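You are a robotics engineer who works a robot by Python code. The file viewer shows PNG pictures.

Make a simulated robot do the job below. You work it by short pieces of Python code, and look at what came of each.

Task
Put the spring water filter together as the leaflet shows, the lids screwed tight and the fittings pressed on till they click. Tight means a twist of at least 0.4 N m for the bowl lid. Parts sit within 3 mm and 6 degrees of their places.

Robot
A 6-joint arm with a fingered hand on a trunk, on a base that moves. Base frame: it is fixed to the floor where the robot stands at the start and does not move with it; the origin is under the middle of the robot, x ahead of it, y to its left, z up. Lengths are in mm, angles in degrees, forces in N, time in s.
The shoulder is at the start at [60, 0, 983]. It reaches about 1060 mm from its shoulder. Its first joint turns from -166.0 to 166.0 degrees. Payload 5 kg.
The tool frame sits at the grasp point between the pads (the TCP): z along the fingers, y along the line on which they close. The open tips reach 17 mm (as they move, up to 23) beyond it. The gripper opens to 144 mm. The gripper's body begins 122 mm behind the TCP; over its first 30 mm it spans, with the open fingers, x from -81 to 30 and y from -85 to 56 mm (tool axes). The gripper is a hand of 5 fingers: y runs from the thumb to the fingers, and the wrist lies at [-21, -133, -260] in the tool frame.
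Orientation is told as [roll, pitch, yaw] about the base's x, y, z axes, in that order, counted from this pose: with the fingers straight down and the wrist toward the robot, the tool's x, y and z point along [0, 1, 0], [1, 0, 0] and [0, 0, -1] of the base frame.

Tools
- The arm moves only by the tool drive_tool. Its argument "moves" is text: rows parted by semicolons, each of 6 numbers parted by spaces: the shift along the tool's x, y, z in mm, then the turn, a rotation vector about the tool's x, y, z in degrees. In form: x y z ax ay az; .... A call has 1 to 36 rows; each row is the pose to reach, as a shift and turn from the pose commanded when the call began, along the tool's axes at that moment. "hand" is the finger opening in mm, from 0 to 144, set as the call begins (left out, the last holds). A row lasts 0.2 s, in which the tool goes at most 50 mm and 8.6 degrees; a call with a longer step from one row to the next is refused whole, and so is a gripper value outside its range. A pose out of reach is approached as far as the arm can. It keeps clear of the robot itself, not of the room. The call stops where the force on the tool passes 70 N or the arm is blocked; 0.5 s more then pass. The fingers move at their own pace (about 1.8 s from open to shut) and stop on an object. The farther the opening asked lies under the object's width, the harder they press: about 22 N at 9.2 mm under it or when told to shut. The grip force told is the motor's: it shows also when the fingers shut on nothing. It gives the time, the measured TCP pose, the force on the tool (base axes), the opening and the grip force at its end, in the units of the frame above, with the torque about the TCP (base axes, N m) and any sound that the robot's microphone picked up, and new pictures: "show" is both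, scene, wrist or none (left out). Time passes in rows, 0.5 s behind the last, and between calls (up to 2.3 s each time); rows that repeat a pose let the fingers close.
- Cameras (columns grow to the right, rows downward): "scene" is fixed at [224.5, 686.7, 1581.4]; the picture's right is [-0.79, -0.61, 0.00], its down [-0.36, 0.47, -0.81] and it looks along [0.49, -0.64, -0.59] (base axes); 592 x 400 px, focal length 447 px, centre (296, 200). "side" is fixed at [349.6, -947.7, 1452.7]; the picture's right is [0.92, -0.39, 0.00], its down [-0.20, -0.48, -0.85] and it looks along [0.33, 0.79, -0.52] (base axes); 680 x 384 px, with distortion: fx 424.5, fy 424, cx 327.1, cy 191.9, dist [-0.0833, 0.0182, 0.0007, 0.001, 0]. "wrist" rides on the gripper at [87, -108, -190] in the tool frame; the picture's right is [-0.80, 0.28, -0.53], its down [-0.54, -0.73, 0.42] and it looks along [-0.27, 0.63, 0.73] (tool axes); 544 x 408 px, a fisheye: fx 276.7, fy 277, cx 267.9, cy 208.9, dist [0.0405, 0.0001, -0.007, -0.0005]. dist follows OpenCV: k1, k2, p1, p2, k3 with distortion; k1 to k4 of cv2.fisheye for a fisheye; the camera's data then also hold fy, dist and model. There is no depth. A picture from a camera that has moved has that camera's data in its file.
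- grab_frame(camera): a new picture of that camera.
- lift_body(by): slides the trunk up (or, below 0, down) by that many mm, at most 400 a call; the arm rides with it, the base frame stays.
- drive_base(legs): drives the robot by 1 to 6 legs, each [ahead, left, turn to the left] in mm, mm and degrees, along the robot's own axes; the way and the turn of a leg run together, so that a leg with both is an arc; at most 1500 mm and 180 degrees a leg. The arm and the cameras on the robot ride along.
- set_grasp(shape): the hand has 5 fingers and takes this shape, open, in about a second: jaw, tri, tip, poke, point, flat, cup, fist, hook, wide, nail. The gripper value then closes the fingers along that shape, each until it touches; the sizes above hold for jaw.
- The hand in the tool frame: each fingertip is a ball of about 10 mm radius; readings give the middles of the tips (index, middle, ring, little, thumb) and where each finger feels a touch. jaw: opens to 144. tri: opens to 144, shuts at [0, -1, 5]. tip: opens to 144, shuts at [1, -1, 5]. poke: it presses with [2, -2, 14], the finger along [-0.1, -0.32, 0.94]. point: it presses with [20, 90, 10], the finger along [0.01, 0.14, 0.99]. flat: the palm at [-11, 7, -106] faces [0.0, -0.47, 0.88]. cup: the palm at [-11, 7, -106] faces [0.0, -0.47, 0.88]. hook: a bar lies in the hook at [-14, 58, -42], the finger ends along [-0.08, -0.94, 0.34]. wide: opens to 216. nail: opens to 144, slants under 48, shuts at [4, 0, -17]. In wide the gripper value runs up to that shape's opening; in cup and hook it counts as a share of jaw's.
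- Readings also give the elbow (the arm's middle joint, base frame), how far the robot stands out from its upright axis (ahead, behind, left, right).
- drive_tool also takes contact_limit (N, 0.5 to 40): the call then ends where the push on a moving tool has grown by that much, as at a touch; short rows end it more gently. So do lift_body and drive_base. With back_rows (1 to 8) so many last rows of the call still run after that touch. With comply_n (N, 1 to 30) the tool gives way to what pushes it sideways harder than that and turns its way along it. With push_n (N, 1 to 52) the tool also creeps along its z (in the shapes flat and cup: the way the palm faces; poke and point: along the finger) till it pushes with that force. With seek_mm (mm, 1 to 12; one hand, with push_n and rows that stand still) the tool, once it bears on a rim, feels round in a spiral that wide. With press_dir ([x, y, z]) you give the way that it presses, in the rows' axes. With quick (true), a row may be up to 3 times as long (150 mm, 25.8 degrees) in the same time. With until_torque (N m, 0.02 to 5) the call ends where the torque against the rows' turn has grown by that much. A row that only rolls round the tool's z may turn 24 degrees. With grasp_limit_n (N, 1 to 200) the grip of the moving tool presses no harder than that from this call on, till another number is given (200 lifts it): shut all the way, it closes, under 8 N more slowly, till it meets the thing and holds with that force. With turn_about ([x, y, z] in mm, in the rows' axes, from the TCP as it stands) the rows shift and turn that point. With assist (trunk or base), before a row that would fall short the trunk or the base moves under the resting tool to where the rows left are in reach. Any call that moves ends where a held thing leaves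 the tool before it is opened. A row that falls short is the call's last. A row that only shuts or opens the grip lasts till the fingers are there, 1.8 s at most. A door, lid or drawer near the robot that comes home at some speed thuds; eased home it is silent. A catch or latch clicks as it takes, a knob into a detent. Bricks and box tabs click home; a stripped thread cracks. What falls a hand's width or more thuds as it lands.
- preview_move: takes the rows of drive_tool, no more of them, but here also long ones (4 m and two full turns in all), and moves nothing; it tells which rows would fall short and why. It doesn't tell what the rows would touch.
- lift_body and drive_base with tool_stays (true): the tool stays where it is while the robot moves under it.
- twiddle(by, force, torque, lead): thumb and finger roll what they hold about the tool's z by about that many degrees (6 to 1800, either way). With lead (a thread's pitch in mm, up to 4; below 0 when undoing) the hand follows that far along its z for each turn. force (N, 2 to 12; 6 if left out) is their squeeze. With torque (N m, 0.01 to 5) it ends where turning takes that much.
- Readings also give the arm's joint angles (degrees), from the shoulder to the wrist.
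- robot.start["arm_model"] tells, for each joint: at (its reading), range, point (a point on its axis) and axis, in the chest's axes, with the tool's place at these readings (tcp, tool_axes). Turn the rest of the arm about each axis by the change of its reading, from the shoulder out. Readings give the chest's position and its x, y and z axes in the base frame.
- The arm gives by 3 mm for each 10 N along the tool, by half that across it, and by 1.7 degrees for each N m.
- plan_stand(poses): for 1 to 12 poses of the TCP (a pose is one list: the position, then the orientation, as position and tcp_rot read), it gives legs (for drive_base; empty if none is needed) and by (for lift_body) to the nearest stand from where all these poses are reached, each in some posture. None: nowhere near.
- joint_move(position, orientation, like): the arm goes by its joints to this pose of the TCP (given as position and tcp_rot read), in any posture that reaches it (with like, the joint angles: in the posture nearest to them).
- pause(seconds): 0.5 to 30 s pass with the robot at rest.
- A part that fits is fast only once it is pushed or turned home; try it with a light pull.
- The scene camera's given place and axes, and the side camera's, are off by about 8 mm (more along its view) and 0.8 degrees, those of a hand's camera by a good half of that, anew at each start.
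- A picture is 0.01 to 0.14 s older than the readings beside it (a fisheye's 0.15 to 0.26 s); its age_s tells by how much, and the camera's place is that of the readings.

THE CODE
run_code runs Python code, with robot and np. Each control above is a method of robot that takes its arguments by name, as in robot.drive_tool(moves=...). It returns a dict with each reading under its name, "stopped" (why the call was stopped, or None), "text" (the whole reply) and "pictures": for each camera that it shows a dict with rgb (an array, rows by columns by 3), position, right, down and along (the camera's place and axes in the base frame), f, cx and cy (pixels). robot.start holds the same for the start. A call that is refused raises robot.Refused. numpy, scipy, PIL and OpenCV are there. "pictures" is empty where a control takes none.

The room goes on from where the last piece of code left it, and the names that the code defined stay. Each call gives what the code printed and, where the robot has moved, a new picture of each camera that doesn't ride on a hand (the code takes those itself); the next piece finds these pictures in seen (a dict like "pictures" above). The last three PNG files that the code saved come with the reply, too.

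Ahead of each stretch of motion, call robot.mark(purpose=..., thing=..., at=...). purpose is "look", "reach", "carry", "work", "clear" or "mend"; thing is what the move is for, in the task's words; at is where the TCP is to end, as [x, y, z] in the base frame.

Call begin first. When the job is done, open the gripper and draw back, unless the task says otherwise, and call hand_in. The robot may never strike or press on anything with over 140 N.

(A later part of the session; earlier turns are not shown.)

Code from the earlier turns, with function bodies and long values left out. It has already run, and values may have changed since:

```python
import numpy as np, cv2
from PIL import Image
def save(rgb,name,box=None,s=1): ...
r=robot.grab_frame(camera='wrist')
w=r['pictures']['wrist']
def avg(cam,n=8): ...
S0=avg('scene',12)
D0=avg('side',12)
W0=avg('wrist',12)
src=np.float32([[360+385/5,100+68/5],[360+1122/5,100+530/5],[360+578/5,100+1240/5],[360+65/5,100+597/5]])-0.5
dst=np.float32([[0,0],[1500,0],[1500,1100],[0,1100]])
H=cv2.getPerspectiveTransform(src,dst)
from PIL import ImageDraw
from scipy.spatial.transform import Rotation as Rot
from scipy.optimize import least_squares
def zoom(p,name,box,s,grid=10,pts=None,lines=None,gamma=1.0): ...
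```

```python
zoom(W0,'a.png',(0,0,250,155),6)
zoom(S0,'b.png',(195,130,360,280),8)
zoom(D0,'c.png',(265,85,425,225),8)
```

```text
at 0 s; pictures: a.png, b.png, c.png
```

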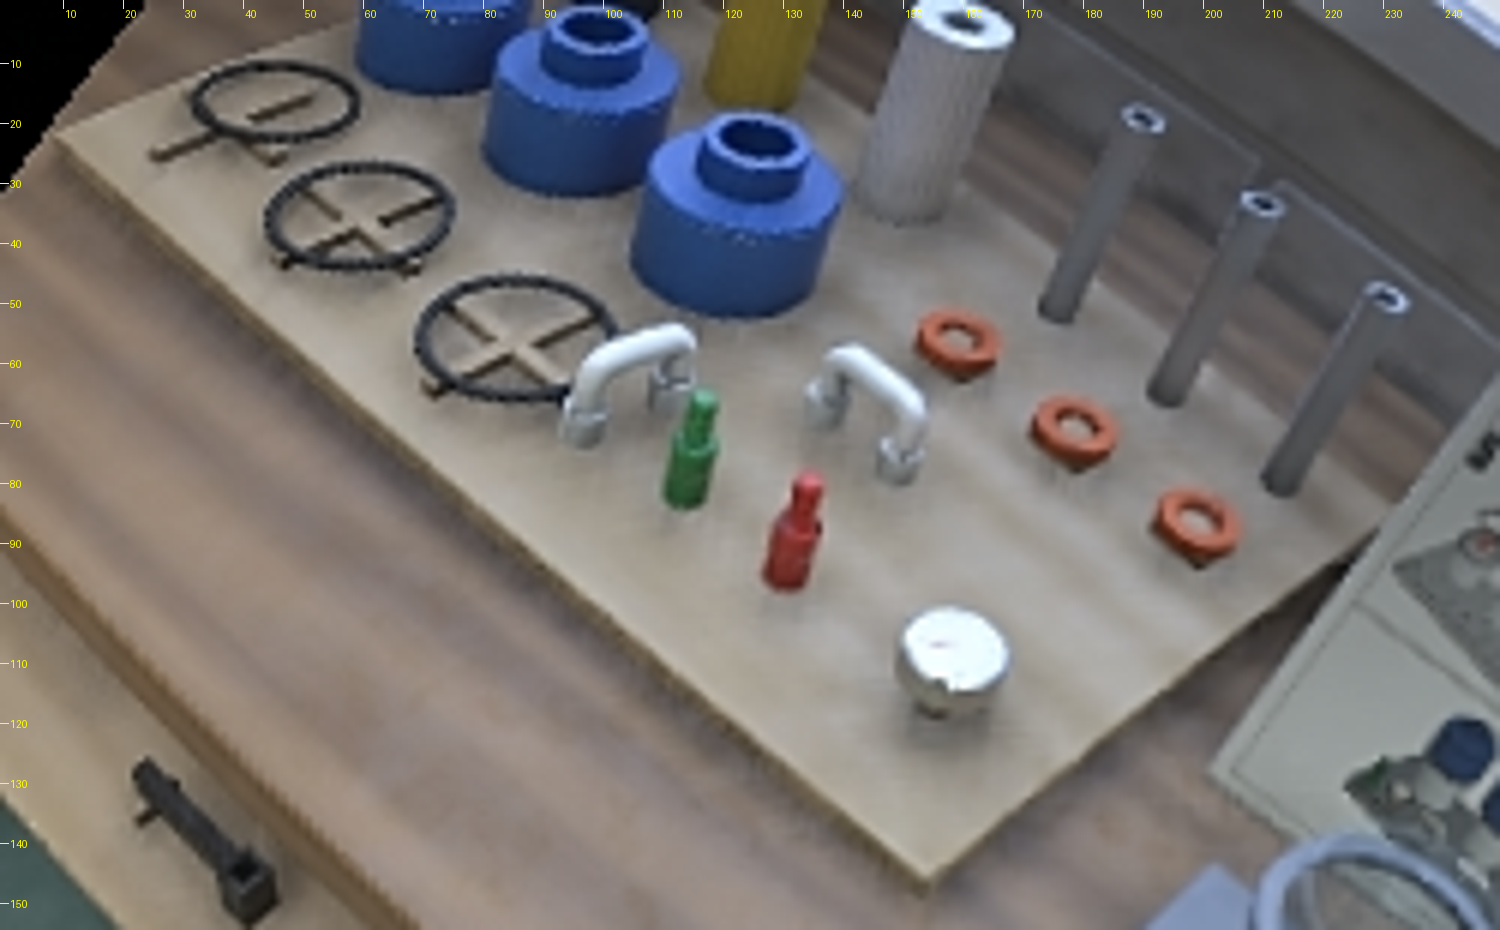

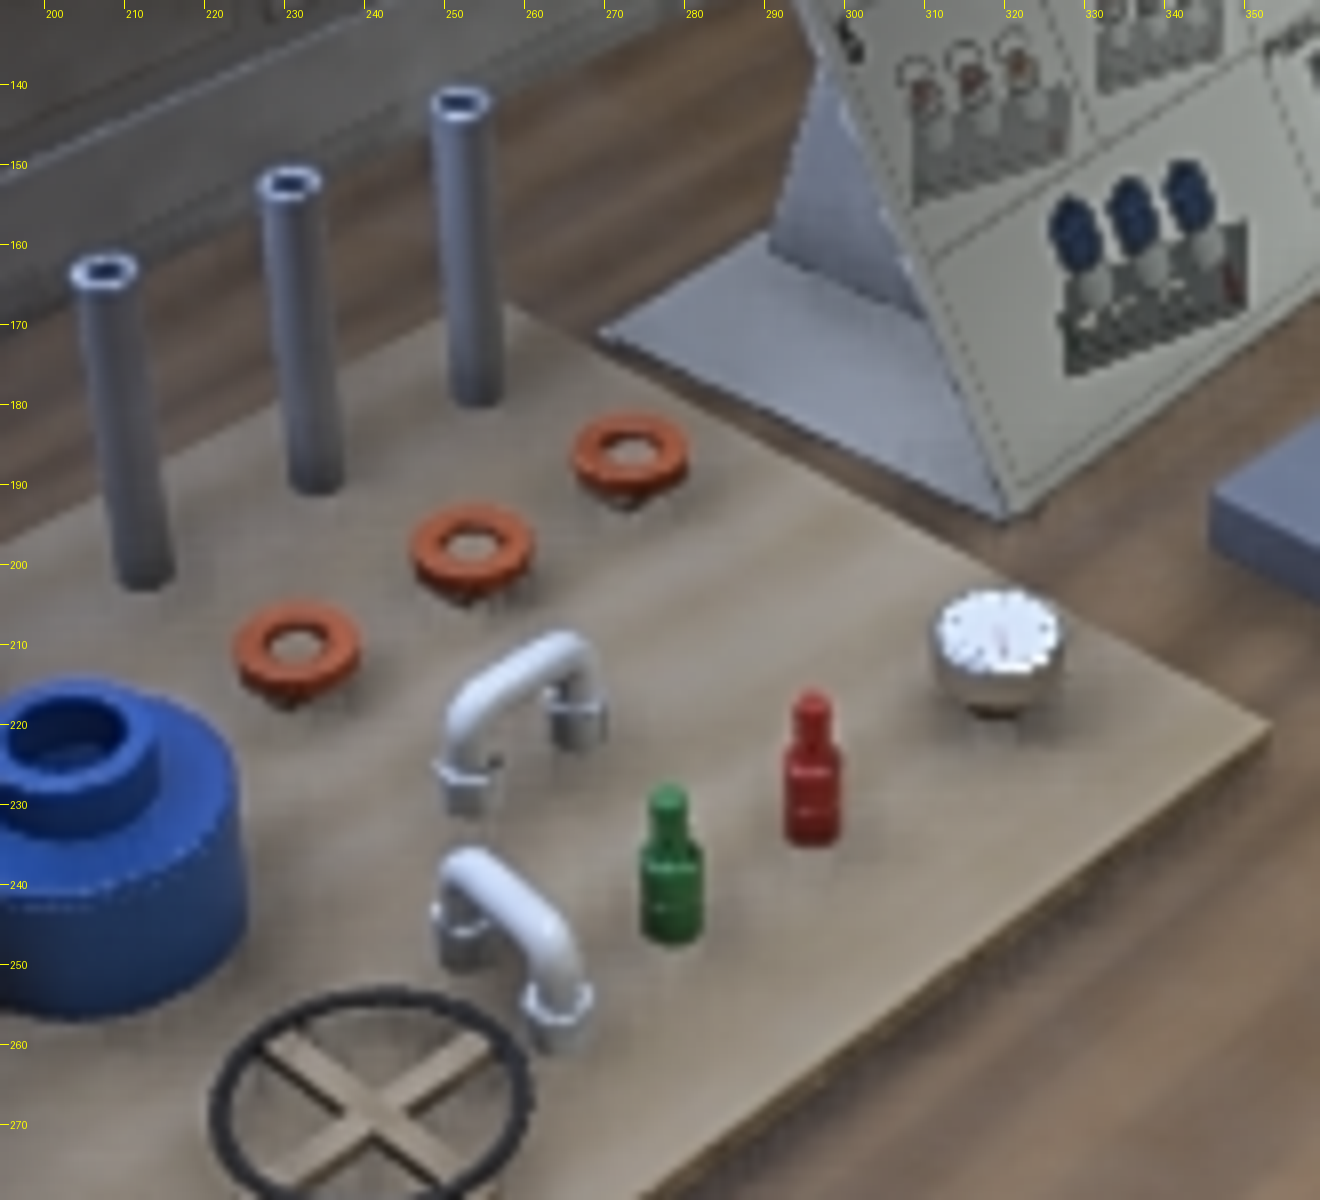

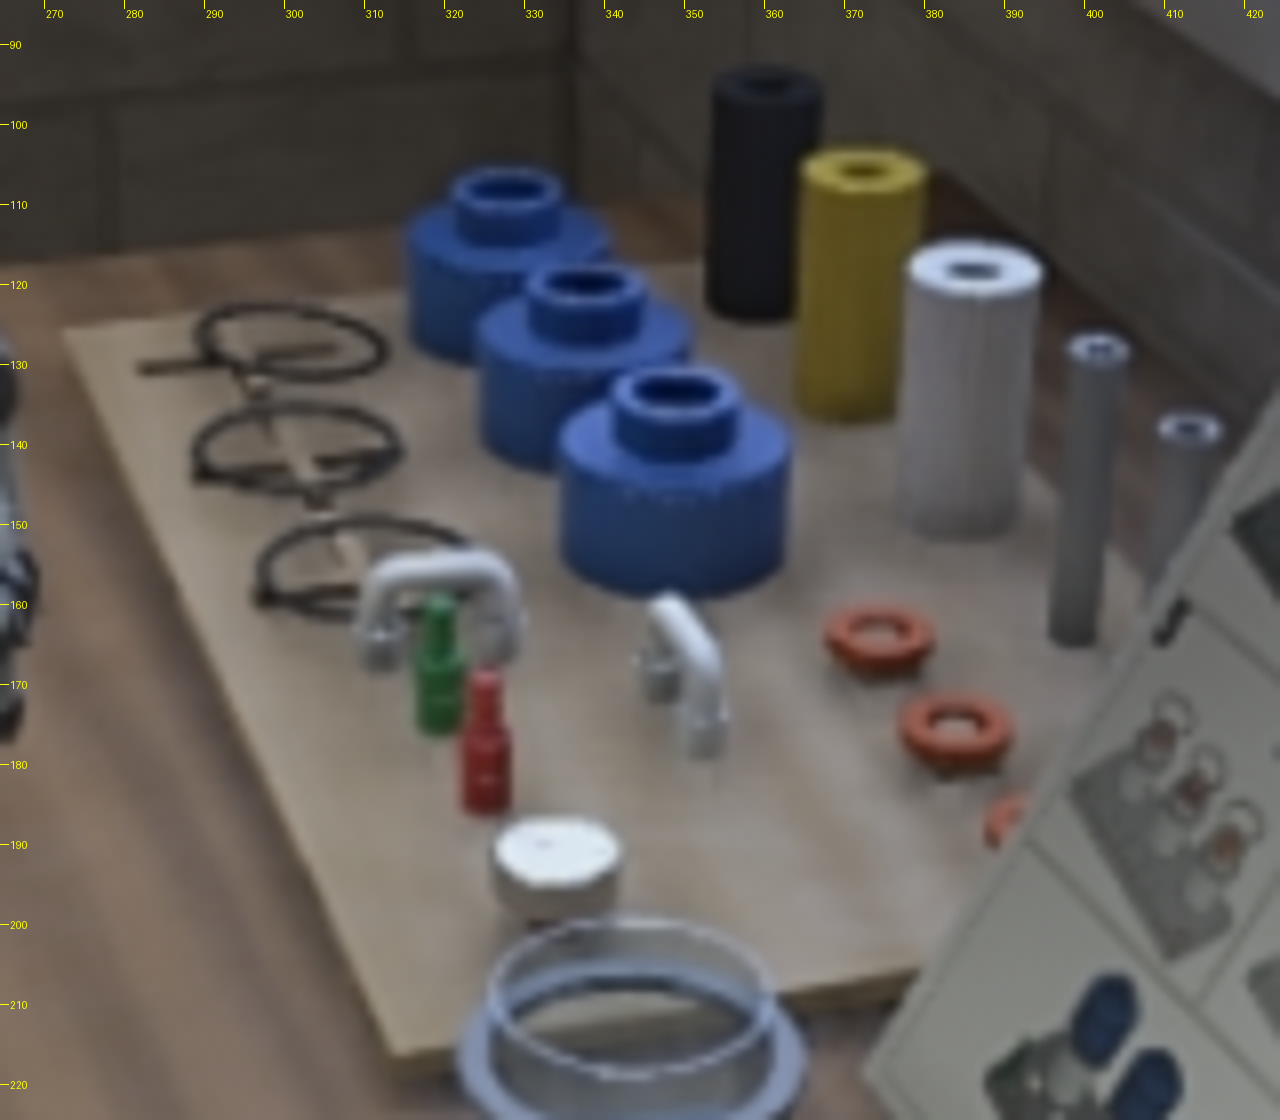

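```python
def camR(p):
    R=np.stack([p['right'],p['down'],p['along']],1).astype(float)
    U,_,Vt=np.linalg.svd(R); return U@Vt
def proj_c(p,Xc):
    Xc=np.atleast_2d(Xc); m=p.get('model'); fx=p['f']; fy=p.get('fy',fx)
    if m=='fisheye':
        r=np.hypot(Xc[:,0],Xc[:,1]); th=np.arctan2(r,Xc[:,2]); k=p['dist']
        td=th*(1+k[0]*th**2+k[1]*th**4+k[2]*th**6+k[3]*th**8); s=td/np.maximum(r,1e-9)
        x=Xc[:,0]*s; y=Xc[:,1]*s
    else:
        x=Xc[:,0]/Xc[:,2]; y=Xc[:,1]/Xc[:,2]
        if m=='radial':
            k1,k2,p1,p2,k3=p['dist']; r2=x*x+y*y; g=1+k1*r2+k2*r2**2+k3*r2**3
            x,y=x*g+2*p1*x*y+p2*(r2+2*x*x), y*g+p1*(r2+2*y*y)+2*p2*x*y
    return np.stack([fx*x+p['cx'],fy*y+p['cy']],1)
def kind(p): return {'fisheye':'wrist','radial':'side'}.get(p.get('model'),'scene')
CAL={'scene':np.zeros(6),'side':np.zeros(6),'wrist':np.zeros(6)}
def campose(p,cal=None):
    c=(cal or CAL)[kind(p)]; R=camR(p)
    return np.array(p['position'])+R@c[:3], R@Rot.from_rotvec(np.radians(c[3:6])).as_matrix()
def proj(p,X,cal=None):
    C,R=campose(p,cal); return proj_c(p,(np.atleast_2d(X)-C)@R)
def ray(p,uv,cal=None):
    C,R=campose(p,cal); uv=np.array(uv,float); fx=p['f']; fy=p.get('fy',fx)
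    K=np.array([[fx,0,p['cx']],[0,fy,p['cy']],[0,0,1.]]); m=p.get('model')
    if m=='fisheye':
        x=(uv[0]-p['cx'])/fx; y=(uv[1]-p['cy'])/fy; td=np.hypot(x,y); th=td; k=p['dist']
        for i in range(20): th=td/(1+k[0]*th**2+k[1]*th**4+k[2]*th**6+k[3]*th**8)
        d=np.array([x/td*np.sin(th),y/td*np.sin(th),np.cos(th)])
    else:
        q=cv2.undistortPoints(uv.reshape(1,1,2),K,np.array(p['dist']) if m=='radial' else None).ravel(); d=np.array([q[0],q[1],1.])
    d=R@d; return C,d/np.linalg.norm(d)
def onz(p,uv,z):
    C,d=ray(p,uv); return C+d*(z-C[2])/d[2]
def tri(obs):
    A=np.zeros((3,3)); b=np.zeros(3)
    for p,uv in obs:
        C,d=ray(p,uv); M=np.eye(3)-np.outer(d,d); A+=M; b+=M@C
    return np.linalg.solve(A,b)
OBS={}
IM={'S0':S0,'D0':D0,'W0':W0}
def add(im,x0,y0,s,**k):
    for n,(X,Y) in k.items(): OBS.setdefault(n,{})[im]=(X/s+x0-0.5,Y/s+y0-0.5)
add('S0',335,110,9,s0=(569,876),s1=(668,798),s2=(765,723),s3=(843,661),s4=(944,584),s5=(1015,526),s6=(1168,406),gd=(563,913),rd=(1160,437),bFL=(606,990),bBL=(103,735),bFR=(1258,450),f0=(424,492),f1=(655,338),f2=(864,202))
add('D0',270,190,7,s0=(174,302),s1=(208,401),s2=(248,508),s3=(287,609),s4=(342,758),s5=(387,884),s6=(514,1224),gd=(175,333),rd=(513,1258),bFL=(83,317),bBR=(1155,1168),f0=(519,189),f1=(661,445),f2=(846,771))
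add('W0',140,125,7,s0=(219,429),s1=(367,549),s2=(518,667),s3=(645,767),s4=(812,893),s5=(932,984),gd=(208,452),bFL=(101,473),bBL=(439,130),f0=(632,234))
add('W0',0,0,6,t0=(1387,298),t1=(1262,203),t2=(1142,118),w0=(1197,519),w1=(1075,425),w2=(958,337),ga=(955,650),red=(808,482),grn=(704,399),l0=(757,139),l1=(597,29),cw=(962,22),pFR=(927,876),pFL=(52,135),o0=(517,338),o1=(360,215),o2=(275,101),lf=(1208,772))
add('S0',195,130,8,t0=(460,103),t1=(289,184),t2=(104,271),w0=(631,448),w1=(473,542),w2=(298,643),ga=(998,632),red=(813,701),grn=(668,796),l0=(68,736),pFR=(1271,722),pBR=(507,303),lf=(1010,518))
add('S0',40,130,4.5,l1=(531,529),l2=(293,666),cw=(585,256),cy=(377,355),ck=(141,470),pFL=(434,1143),pBL=(32,657),o0=(906,621),o1=(707,760),o2=(442,890))
add('D0',265,85,8,t1=(1190,429),t2=(1098,349),w1=(957,721),w2=(880,630),ga=(557,851),red=(486,675),grn=(439,600),l0=(677,390),l1=(586,283),l2=(507,190),cw=(974,270),cy=(863,171),ck=(768,86),pFR=(392,1055),pFL=(62,329),o1=(297,447),o2=(291,342),lf=(862,1075))
def bundle(extra=None,verbose=True):
    global CAL,PT
    names=[n for n in OBS if len(OBS[n])>=2]
    X0=np.array([tri([(IM[i],uv) for i,uv in OBS[n].items()]) for n in names])
    byim={}
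    for j,n in enumerate(names):
        for i,uv in OBS[n].items(): byim.setdefault(i,[]).append((j,uv))
    byim={i:(np.array([a for a,b in v]),np.array([b for a,b in v])) for i,v in byim.items()}
    ks=['scene','side','wrist']
    wims=[i for i in byim if kind(IM[i])=='wrist']
    def f(x,rep=False):
        cal={k:x[6*a:6*a+6] for a,k in enumerate(ks)}; E=x[18:18+6*len(wims)].reshape(-1,6); X=x[18+6*len(wims):].reshape(-1,3)
        r=[]
        for i,(js,uv) in byim.items():
            c=cal
            if i in wims: c=dict(cal); c['wrist']=cal['wrist']+E[wims.index(i)]
            e=proj(IM[i],X[js],c)-uv
            if rep: print(i,'rms %.2f'%np.sqrt((e**2).mean()),[(names[j],np.round(a,1).tolist()) for j,a in zip(js,e) if np.abs(a).max()>0.7])
            r.append(e.ravel()/0.3)
        r+= [cal['scene']/[5,5,8,.5,.5,.5],cal['side']/[5,5,8,.5,.5,.5],cal['wrist']/[3,3,4,.3,.3,.3],(E/[.4,.4,.4,.06,.06,.06]).ravel()]
        P=dict(zip(names,X))
        for g in LEVEL:
            z=np.array([P[n][2] for n in g if n in P]); r.append((z-z.mean())/0.3)
        if extra: r.append(np.array(extra(P)))
        return np.concatenate(r)
    x0=np.concatenate([np.concatenate([CAL[k] for k in ks]),np.zeros(6*len(wims)),X0.ravel()])
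    s=least_squares(f,x0,loss='soft_l1',f_scale=2.0,x_scale='jac')
    if verbose: f(s.x,True)
    CAL={k:s.x[6*a:6*a+6] for a,k in enumerate(ks)}
    PT=dict(zip(names,s.x[18+6*len(wims):].reshape(-1,3)))
    for a,i in enumerate(wims): IM[i]['E']=s.x[18+6*a:24+6*a]
    if verbose:
        print({k:np.round(v,2).tolist() for k,v in CAL.items()})
        for n in names: print(n,np.round(PT[n],1))
LEVEL=[['s%d'%i for i in range(7)],['gd','rd','bFL','bBL'],['f0','f1','f2'],['t0','t1','t2'],['w0','w1','w2'],['l0','l1','l2'],['cw','cy','ck'],['pFR','pFL'],['o0','o1'],['red','grn']]
np.set_printoptions(suppress=True,precision=2,linewidth=160)
bundle()
```

```text
S0 rms 0.14 []
D0 rms 0.14 []
W0 rms 0.13 []
{'scene': [-3.81, -1.99, 11.72, -0.4, 0.15, 0.04], 'side': [2.99, 1.64, -0.13, 0.42, -0.38, -0.63], 'wrist': [-1.3, 1.13, -5.45, 0.16, -0.07, 0.08]}
s0 [ 578.8 -202.2  879. ]
s1 [ 572.8 -254.7  878.9]
s2 [ 567.1 -307.6  878.9]
s3 [ 562.3 -352.9  878.9]
s4 [ 555.6 -413.3  878.9]
s5 [ 550.4 -458.8  878.9]
s6 [ 539.2 -563.7  878.9]
gd [ 578.9 -202.2  865.8]
rd [ 539.4 -563.4  865.8]
bFL [ 554.  -181.1  865.5]
bBL [ 732.8 -199.5  865.6]
f0 [ 669.6 -267.7  941.5]
f1 [ 655.8 -394.2  941.4]
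f2 [ 642.1 -520.2  941.4]
t0 [ 982.3 -102.4  975. ]
t1 [990.3 -26.9 975.1]
t2 [998.2  48.4 975.1]
w0 [902.7 -93.2 869.4]
w1 [910.  -18.5 869.4]
w2 [918.   56.8 869.4]
ga [732.1 -70.5 882.7]
red [740.9  14.8 904.5]
grn [747.6  75.1 904.4]
l0 [887.3 176.7 924.5]
l1 [900.1 296.4 924.5]
cw [1010.2  163.6  963.3]
pFR [ 657.3 -117.6  852.3]
pFL [721.9 502.6 852.3]
o0 [762.2 190.  862.5]
o1 [773.8 311.1 862.6]
o2 [811.8 429.3 860.4]
lf [ 795.8 -171.2  842.4]
l2 [912.3 417.  924.4]
cy [1023.5  284.   963.4]
ck [1036.2  403.3  963.4]
at 0 s; pictures: none, as the robot has not moved
```

```python
def circ(c,r,z=None,n=60):
    a=np.linspace(0,2*np.pi,n,endpoint=False); z=c[2] if z is None else z
    return np.stack([c[0]+r*np.cos(a),c[1]+r*np.sin(a),np.full(n,z)],1)
def ov(p,name,box,s,C,**k): return zoom(p,name,box,s,lines=[proj(p,c) for c in C],**k)
def Z(x0,y0,s): return lambda X,Y:(X/s+x0-.5,Y/s+y0-.5)
def axis_pt(p,uv,c):
    # nearest approach of ray to vertical axis through c: (radial distance, z)
    C,d=ray(p,uv); t=((np.array(c[:2])-C[:2])@d[:2])/(d[:2]@d[:2]); q=C+t*d
    return np.round([np.hypot(*(q[:2]-c[:2])),q[2]],1)
z=Z(270,190,7)
print('flange',[axis_pt(D0,z(*a),PT['f2']) for a in [(648,760),(1043,785)]])
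print('rim',[axis_pt(D0,z(*a),PT['f2']) for a in [(685,705),(1014,720),(850,710)]])
print('spig',[axis_pt(D0,z(*a),PT['f2']) for a in [(797,960),(846,960),(821,985)]], [axis_pt(D0,z(*a),PT['f1']) for a in [(650,590),(647,650)]])
print('stud',[axis_pt(D0,z(*a),PT['s6']) for a in [(491,1224),(538,1224)]])
z=Z(335,110,9)
print('spig',axis_pt(S0,z(828,335),PT['f2']),axis_pt(S0,z(820,395),PT['f2']))
C=[]
for f in ['f0','f1','f2']:
    c=PT[f]; C+=[circ(c,46),circ(c,37.5,960),circ(c,37.5,865.6),circ(c,6,865.6,16),circ(c,6,893,16)]
for i in range(7): C+=[circ(PT['s%d'%i],5,None,12),circ(PT['s%d'%i],5,865.6,12)]
ov(D0,'a.png',(270,190,445,384),7,C)
C=[]
for f in ['t0','t1','t2']: c=PT[f]; C+=[circ(c,11,n=20),circ(c,7,n=16),circ(c,11,852.3,20)]
for f in ['w0','w1','w2']: c=PT[f]; C+=[circ(c,20,n=30),circ(c,11,n=20),circ(c,20,863,30)]
for f in ['cw','cy','ck']: c=PT[f]; C+=[circ(c,28),circ(c,11,n=20),circ(c,28,852.3)]
for f in ['l0','l1','l2']: c=PT[f]; C+=[circ(c,24),circ(c,17),circ(c,46,905),circ(c,46,852.3)]
for f in ['o0','o1']: c=PT[f]; C+=[circ(c,42)]
c=PT['ga']; C+=[circ(c,18,n=30),circ(c,18,869,30)]
for f in ['red','grn']: c=PT[f]; C+=[circ(c,5,n=12),circ(c,8.5,885,16),circ(c,8.5,852.3,16)]
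ov(S0,'b.png',(180,130,360,300),8,C)
ov(S0,'c.png',(45,170,245,365),7,C)
```

```text
flange [array([ 46.5, 939.8]), array([ 45.5, 950.4])]
rim [array([ 38.7, 958. ]), array([ 36.7, 968. ]), array([  0.6, 961.3])]
spig [array([  6.2, 875.2]), array([  5.8, 877.9]), array([  0.4, 867.5])] [array([  0.3, 889.4]), array([  0.1, 866.8])]
stud [array([  5.2, 878.3]), array([  5.4, 879.3])]
spig [  2.2 889.5] [  0.8 866.1]
at 0 s; pictures: a.png, b.png, c.png
```

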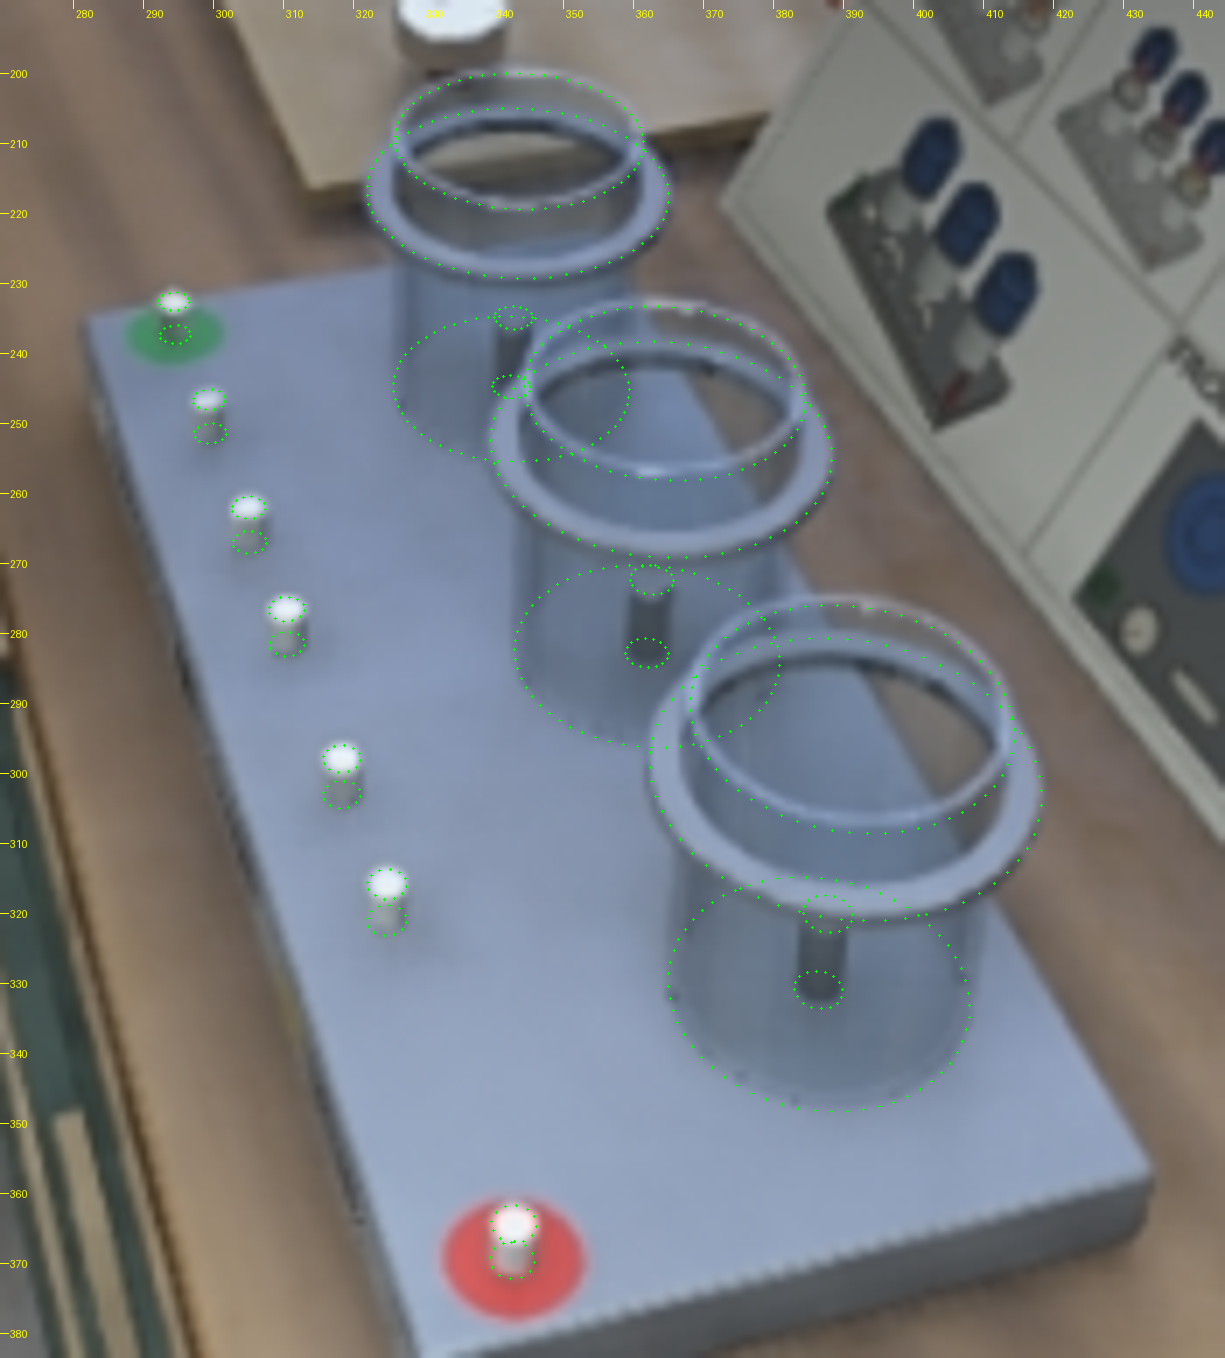

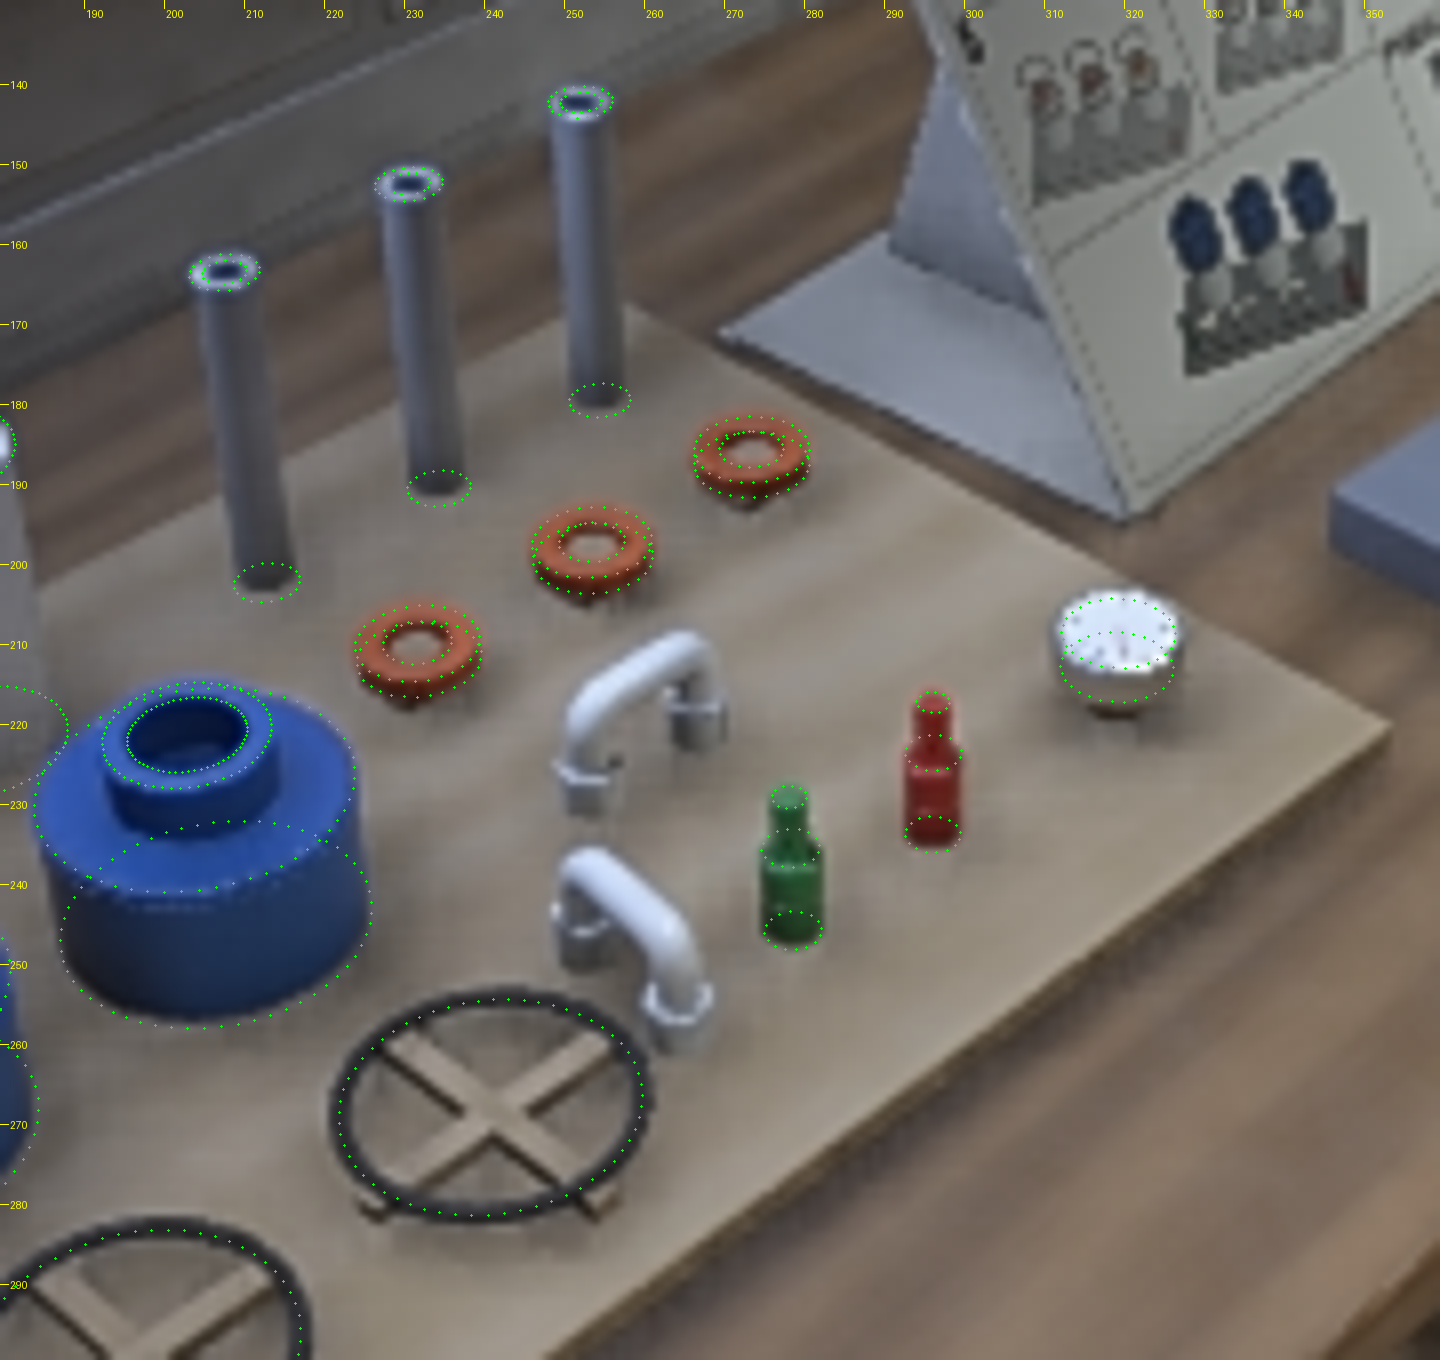

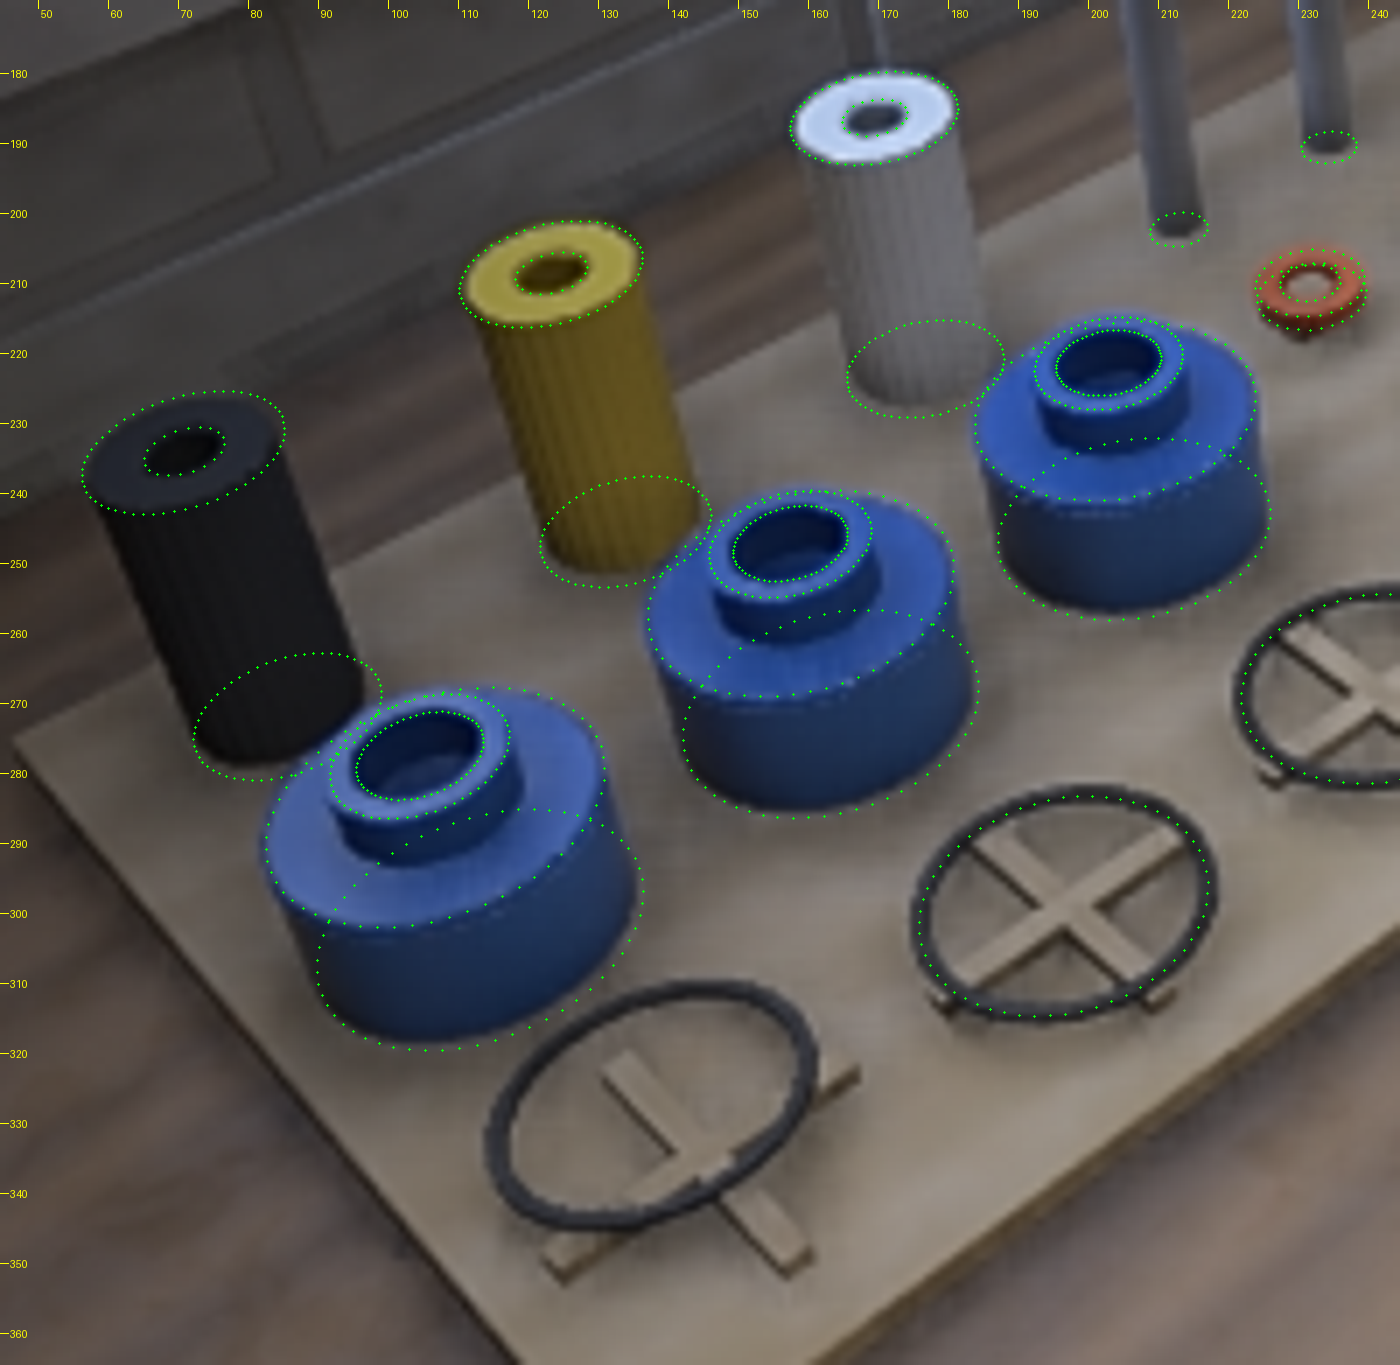

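```python
for uv in [(504,155),(400,252),(300,339),(262,373)]: print('edge',onz(S0,uv,841))
for uv in [(475,221),(420,272),(365,337),(455,275)]: print('shelf',[onz(S0,uv,z) for z in (650,500)])
print('leaflet',tri([(S0,(260+95/5,40+263/5)),(D0,(360+385/5,100+68/5))]),tri([(S0,(260+533/5,40+58/5)),(D0,(360+1122/5,100+530/5))]),onz(D0,(360+578/5,100+1240/5),842))
print('wall',onz(S0,(0,255),841),onz(S0,(200,152),841))
R0=np.array([[0,1,0],[1,0,0],[0,0,-1.]]).T
def RR(rpy): return Rot.from_euler('xyz',rpy,degrees=True).as_matrix()@R0
def rpy(R): return Rot.from_matrix(R@R0.T).as_euler('xyz',degrees=True)
poses=[[1036,403,950,0,0,20],[1036,403,1100,0,0,20],[982,-102,965,0,0,0],[982,-102,1130,0,0,0],[642,-520,980,0,0,-30],[642,-520,1130,0,0,-30],[539,-564,900,0,0,-90],[579,-202,900,0,0,-90],[812,429,865,0,0,0],[670,-268,1130,0,0,0]]
print(robot.plan_stand(poses=poses))
AM=robot.start['arm_model']
def fk(q,chest=np.zeros(3),heading=0,full=False):
    T=np.eye(4); pts=[]
    for a,p,ax,qq in zip(AM['at'],AM['point'],AM['axis'],q):
        p=np.array(p); ax=np.array(ax); pts.append(T[:3,:3]@p+T[:3,3])
        if np.linalg.norm(ax)<.5: continue
        R=Rot.from_rotvec(ax/np.linalg.norm(ax)*np.radians(qq-a)).as_matrix(); M=np.eye(4); M[:3,:3]=R; M[:3,3]=p-R@p; T=T@M
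    Hh=Rot.from_euler('z',heading,degrees=True).as_matrix()
    P=Hh@(T[:3,:3]@np.array(AM['tcp'])+T[:3,3])+chest; Rr=Hh@T[:3,:3]@np.array(AM['tool_axes']).T
    return (P,Rr,[Hh@p+chest for p in pts]) if full else (P,Rr)
JI=[0,1,3,4,5,6]; RG=np.array(AM['range'])
def ik(P,R,q0,chest,heading=0):
    q0=np.array(q0,float)
    def f(x):
        q=q0.copy(); q[JI]=x; p,r=fk(q,chest,heading)
        return np.concatenate([p-P,200*Rot.from_matrix(r@R.T).as_rotvec()])
    s=least_squares(f,np.clip(q0[JI],RG[JI,0]+.01,RG[JI,1]-.01),bounds=(RG[JI,0],RG[JI,1]),max_nfev=60)
    q=q0.copy(); q[JI]=s.x; return q,np.linalg.norm(s.fun)
for ch in [(200,50,1100),(180,60,1150),(180,0,1050)]:
    print(ch)
    for p in poses:
        q,e=ik(np.array(p[:3]),RR(p[3:]),[0,20,0,70,0,60,-90],np.array(ch,float),-6); print(p,np.round(q),round(e,1))
```

```text
edge [ 453.79 -705.53  841.  ]
edge [511.66 -93.68 841.  ]
edge [553.62 247.95 841.  ]
edge [564.51 348.18 841.  ]
shelf [array([ 456.2 , -578.12,  650.  ]), array([ 492.19, -782.  ,  500.  ])]
shelf [array([ 500.29, -254.17,  650.  ]), array([ 543.43, -405.58,  500.  ])]
shelf [array([513.  ,  33.65, 650.  ]), array([558.19, -71.14, 500.  ])]
shelf [array([ 416.28, -303.65,  650.  ]), array([ 445.8 , -463.06,  500.  ])]
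leaflet [ 944.55 -176.39 1104.64] [ 926.74 -600.77 1105.37] [ 780.49 -597.45  842.  ]
wall [1259.24  491.32  841.  ] [1239.89 -127.03  841.  ]
{'stopped': None, 'text': 'legs: None\nby: None', 'legs': None, 'by': None, 'pictures': {}}
(200, 50, 1100)
[1036, 403, 950, 0, 0, 20] [-30.  55.   0.  49. -16.  46.  -6.] 0.0
[1036, 403, 1100, 0, 0, 20] [-30.  60.   0.  20. -24.  75. -17.] 0.0
[982, -102, 965, 0, 0, 0] [ 10.  34.   0.  83.  11.  34. -39.] 0.0
[982, -102, 1130, 0, 0, 0] [ 10.  28.   0.  68.  -2.  57. -36.] 0.0
[642, -520, 980, 0, 0, -30] [ 58.  27.   0.  91.  25.  41. -68.] 0.0
[642, -520, 1130, 0, 0, -30] [ 58.  21.   0.  78.   9.  60. -60.] 0.0
[539, -564, 900, 0, 0, -90] [ 55.  28.   0. 102. -53.  27.  61.] 0.0
[579, -202, 900, 0, 0, -90] [ 15.  -1.   0. 142. -72.  48. 104.] 0.0
[812, 429, 865, 0, 0, 0] [-47.  33.   0.  99. -63.  33.  77.] 0.0
[670, -268, 1130, 0, 0, 0] [ 44.  -2.   0. 107.  17.  65. -83.] 0.0
(180, 60, 1150)
[1036, 403, 950, 0, 0, 20] [-29.  62.   0.  44. -14.  43.  -7.] 0.0
[1036, 403, 1100, 0, 0, 20] [-29.  62.   0.  23. -21.  69. -16.] 0.0
[982, -102, 965, 0, 0, 0] [ 10.  40.   0.  79.  15.  30. -41.] 0.0
[982, -102, 1130, 0, 0, 0] [ 10.  33.   0.  68.   0.  52. -37.] 0.0
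[642, -520, 980, 0, 0, -30] [ 56.  33.   0.  89.  29.  36. -70.] 0.0
[642, -520, 1130, 0, 0, -30] [ 56.  25.   0.  79.  12.  54. -60.] 0.0
[539, -564, 900, 0, 0, -90] [ 54.  35.   0.  99. -61.  25.  71.] 0.0
[579, -202, 900, 0, 0, -90] [ 15.  10.   0. 140. -80.  43. 117.] 0.0
[812, 429, 865, 0, 0, 0] [-45.  39.   0.  97. -69.  29.  85.] 0.0
[670, -268, 1130, 0, 0, 0] [ 43.   3.   0. 108.  22.  57. -84.] 0.0
(180, 0, 1050)
[1036, 403, 950, 0, 0, 20] [-33.  72.   0.  12. -24.  69. -11.] 5.1
[1036, 403, 1100, 0, 0, 20] [-33.  62.   0.  12. -25.  74. -13.] 30.1
[982, -102, 965, 0, 0, 0] [  5.  32.   0.  78.   2.  40. -29.] 0.0
[982, -102, 1130, 0, 0, 0] [  5.  30.   0.  58. -10.  65. -31.] 0.0
[642, -520, 980, 0, 0, -30] [ 53.  19.   0.  95.  19.  42. -60.] 0.0
[642, -520, 1130, 0, 0, -30] [ 53.  15.   0.  79.   4.  64. -54.] 0.0
[539, -564, 900, 0, 0, -90] [ 51.  19.   0. 107. -52.  33.  59.] 0.0
[579, -202, 900, 0, 0, -90] [  5.  -7.   0. 139. -65.  60.  95.] 0.0
[812, 429, 865, 0, 0, 0] [-49.  36.   0.  87. -55.  43.  63.] 0.0
[670, -268, 1130, 0, 0, 0] [ 38.  -6.   0. 104.  11.  67. -73.] 0.0
at 0 s; pictures: scene, side
```

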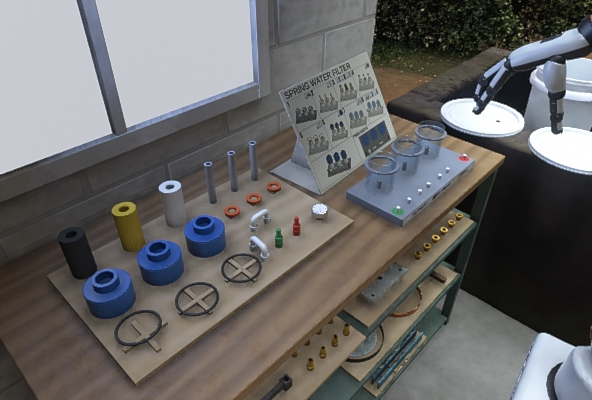

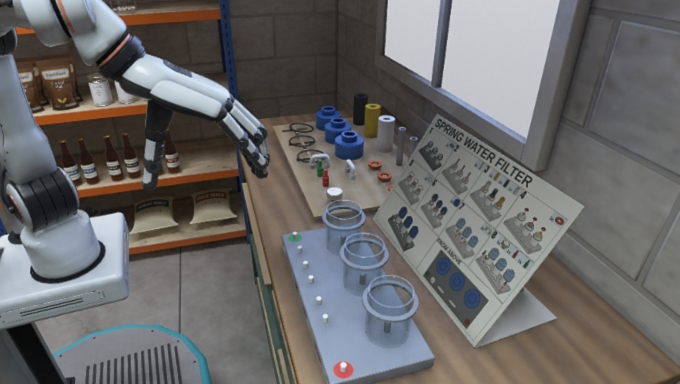

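```python
print('chest front', tri([(S0,(538,333)),(D0,(118,213))]))
for sub in ([0,1],[0,1,4,5],[0,1,6],[2,3,4,5,6,7,8,9]):
    print(sub,robot.plan_stand(poses=[poses[i] for i in sub])['text'].replace('\n',' '))
poses2=[[1036,403,950,0,0,15],[1036,403,1090,0,0,15],[1023,284,1090,0,0,10],[982,-102,965,0,0,-10],[642,-520,980,0,0,-40],[642,-520,1130,0,0,-40],[539,-564,900,0,0,-90],[579,-202,900,0,0,-90],[812,429,865,0,0,20],[762,190,865,0,0,10],[732,-70,875,0,0,-20]]
for ch in [(170,80,1130),(170,80,1070),(165,40,1130)]:
    print(ch)
    for p in poses2:
        q,e=ik(np.array(p[:3]),RR(p[3:]),[0,20,0,70,0,60,-90],np.array(ch,float),0); print(p,np.round(q),round(e,1))
ch=np.array((170,80,1130.))
for f in ['f0','f2']:
    P=np.array([*PT[f][:2],1000]); 
    for sg in (1,-1):
        q=[40,20,0,80,0,60,-30]
        for yaw in range(-40,sg*260-40,sg*20):
            q,e=ik(P,RR([0,0,yaw]),q,ch); print(f,yaw,np.round(q),round(e,1))
            if e>5: break
```

```text
chest front [197.26   6.06 894.89]
[0, 1] legs: [[225.0, 300.0, 0.0]] by: 100.0
[0, 1, 4, 5] legs: None by: None
[0, 1, 6] legs: None by: None
[2, 3, 4, 5, 6, 7, 8, 9] legs: [[150.0, 0.0, 0.0]] by: 100.0
(170, 80, 1130)
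[1036, 403, 950, 0, 0, 15] [-21.  60.   0.  44. -18.  45.  -2.] 0.0
[1036, 403, 1090, 0, 0, 15] [-21.  62.   0.  21. -24.  71. -12.] 0.0
[1023, 284, 1090, 0, 0, 10] [-13.  44.   0.  53. -17.  54. -10.] 0.0
[982, -102, 965, 0, 0, -10] [ 16.  40.   0.  76.   1.  31. -20.] 0.0
[642, -520, 980, 0, 0, -40] [ 61.  34.   0.  85.  18.  33. -49.] 0.0
[642, -520, 1130, 0, 0, -40] [ 61.  27.   0.  73.   3.  53. -43.] 0.0
[539, -564, 900, 0, 0, -90] [ 61.  37.   0.  92. -53.  28.  60.] 0.0
[579, -202, 900, 0, 0, -90] [ 24.   9.   0. 136. -76.  43. 109.] 0.0
[812, 429, 865, 0, 0, 20] [-31.  35.   0. 102. -49.  11.  52.] 0.0
[762, 190, 865, 0, 0, 10] [ -9.  20.   0. 128.  -5.  -5.   7.] 0.0
[732, -70, 875, 0, 0, -20] [ 19.  16.   0. 131.  12.  -5.  -8.] 0.0
(170, 80, 1070)
[1036, 403, 950, 0, 0, 15] [-21.  58.   0.  39. -20.  54.  -5.] 0.0
[1036, 403, 1090, 0, 0, 15] [-21.  63.   0.  12. -26.  78. -15.] 9.6
[1023, 284, 1090, 0, 0, 10] [-13.  45.   0.  43. -20.  65. -13.] 0.0
[982, -102, 965, 0, 0, -10] [ 16.  37.   0.  73.  -3.  39. -21.] 0.0
[642, -520, 980, 0, 0, -40] [ 61.  30.   0.  81.  11.  41. -46.] 0.0
[642, -520, 1130, 0, 0, -40] [ 61.  27.   0.  65.  -2.  63. -43.] 0.0
[539, -564, 900, 0, 0, -90] [ 61.  32.   0.  91. -46.  34.  49.] 0.0
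[579, -202, 900, 0, 0, -90] [ 24.   1.   0. 135. -68.  49.  94.] 0.0
[812, 429, 865, 0, 0, 20] [-31.  29.   0. 101. -32.  17.  32.] 0.0
[762, 190, 865, 0, 0, 10] [ -9.  12.   0. 127.   6.   5.  -9.] 0.0
[732, -70, 875, 0, 0, -20] [ 19.   8.   0. 130. -11.   6.   9.] 0.0
(165, 40, 1130)
[1036, 403, 950, 0, 0, 15] [-24.  67.   0.  31. -22.  53.  -1.] 0.0
[1036, 403, 1090, 0, 0, 15] [-24.  68.   0.  12. -26.  73. -10.] 9.6
[1023, 284, 1090, 0, 0, 10] [-17.  48.   0.  46. -21.  58.  -7.] 0.0
[982, -102, 965, 0, 0, -10] [ 13.  40.   0.  78.  -4.  30. -13.] 0.0
[642, -520, 980, 0, 0, -40] [ 58.  29.   0.  92.  19.  29. -47.] 0.0
[642, -520, 1130, 0, 0, -40] [ 58.  22.   0.  81.   3.  50. -40.] 0.0
[539, -564, 900, 0, 0, -90] [ 58.  33.   0.  99. -59.  28.  69.] 0.0
[579, -202, 900, 0, 0, -90] [ 18.   8.   0. 138. -75.  47. 111.] 0.0
[812, 429, 865, 0, 0, 20] [-35.  38.   0.  96. -47.  15.  50.] 0.0
[762, 190, 865, 0, 0, 10] [-14.  21.   0. 125.  39.  -5. -32.] 0.0
[732, -70, 875, 0, 0, -20] [ 13.  15.   0. 132.  46.  -7. -37.] 0.0
f0 -40 [ 41.   6.   0. 121.  -3.  18.  -7.] 0.0
f0 -20 [ 46.   9.   0. 118.  33.  28. -66.] 0.0
f0 0 [ 50.  14.   0. 111.  35.  46. -96.] 0.0
f0 20 [  52.   20.    0.  103.   28.   63. -116.] 0.0
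f0 40 [  52.   27.    0.   93.   18.   80. -133.] 0.0
f0 60 [  50.   34.    0.   82.    5.   97. -151.] 0.0
f0 80 [  48.   40.    0.   72.   -9.  113. -170.] 0.0
f0 100 [  42.   38.    0.   73.  -17.  111. -172.] 43.8
f0 -40 [ 41.   6.   0. 121.  -3.  18.  -7.] 0.0
f0 -60 [ 34.   7.   0. 121. -47.  27.  52.] 0.0
f0 -80 [ 29.  10.   0. 116. -60.  45.  74.] 0.0
f0 -100 [ 26.  15.   0. 109. -63.  63.  85.] 0.0
f0 -120 [ 24.  22.   0. 100. -63.  80.  92.] 0.0
f0 -140 [ 25.  29.   0.  90. -63.  97.  97.] 0.0
f0 -160 [ 27.  35.   0.  79. -63. 113. 102.] 0.0
f0 -180 [ 30.  41.   0.  70. -63. 127. 107.] 0.0
f0 -200 [ 33.  46.   0.  62. -61. 139. 114.] 0.0
f0 -220 [ 37.  48.   0.  58. -55. 144. 126.] 0.0
f0 -240 [ 41.  48.   0.  59. -41. 139. 146.] 0.0
f0 -260 [ 45.  45.   0.  64. -25. 128. 169.] 0.0
f0 -280 [ 49.  49.   0.  59. -20. 134. 172.] 41.1
f2 -40 [ 61.  33.   0.  84.  16.  36. -48.] 0.0
f2 -20 [ 64.  38.   0.  76.  23.  52. -79.] 0.0
f2 0 [  66.   45.    0.   63.   19.   72. -102.] 0.0
f2 20 [  66.   57.    0.   43.    9.   96. -122.] 0.0
f2 40 [  65.   74.    0.   12.   -7.  125. -144.] 9.6
f2 -40 [ 61.  33.   0.  84.  16.  36. -48.] 0.0
f2 -60 [ 57.  30.   0.  87. -12.  29.  -0.] 0.0
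f2 -80 [ 52.  31.   0.  86. -41.  38.  40.] 0.0
f2 -100 [ 48.  35.   0.  80. -55.  55.  60.] 0.0
f2 -120 [ 46.  42.   0.  69. -61.  76.  69.] 0.0
f2 -140 [ 45.  51.   0.  53. -67.  98.  73.] 0.0
f2 -160 [ 45.  68.   0.  23. -82. 131.  63.] 0.0
f2 -180 [ 46.  74.   0.  12. -91. 149.  64.] 22.5
at 0 s; pictures: scene, side
```

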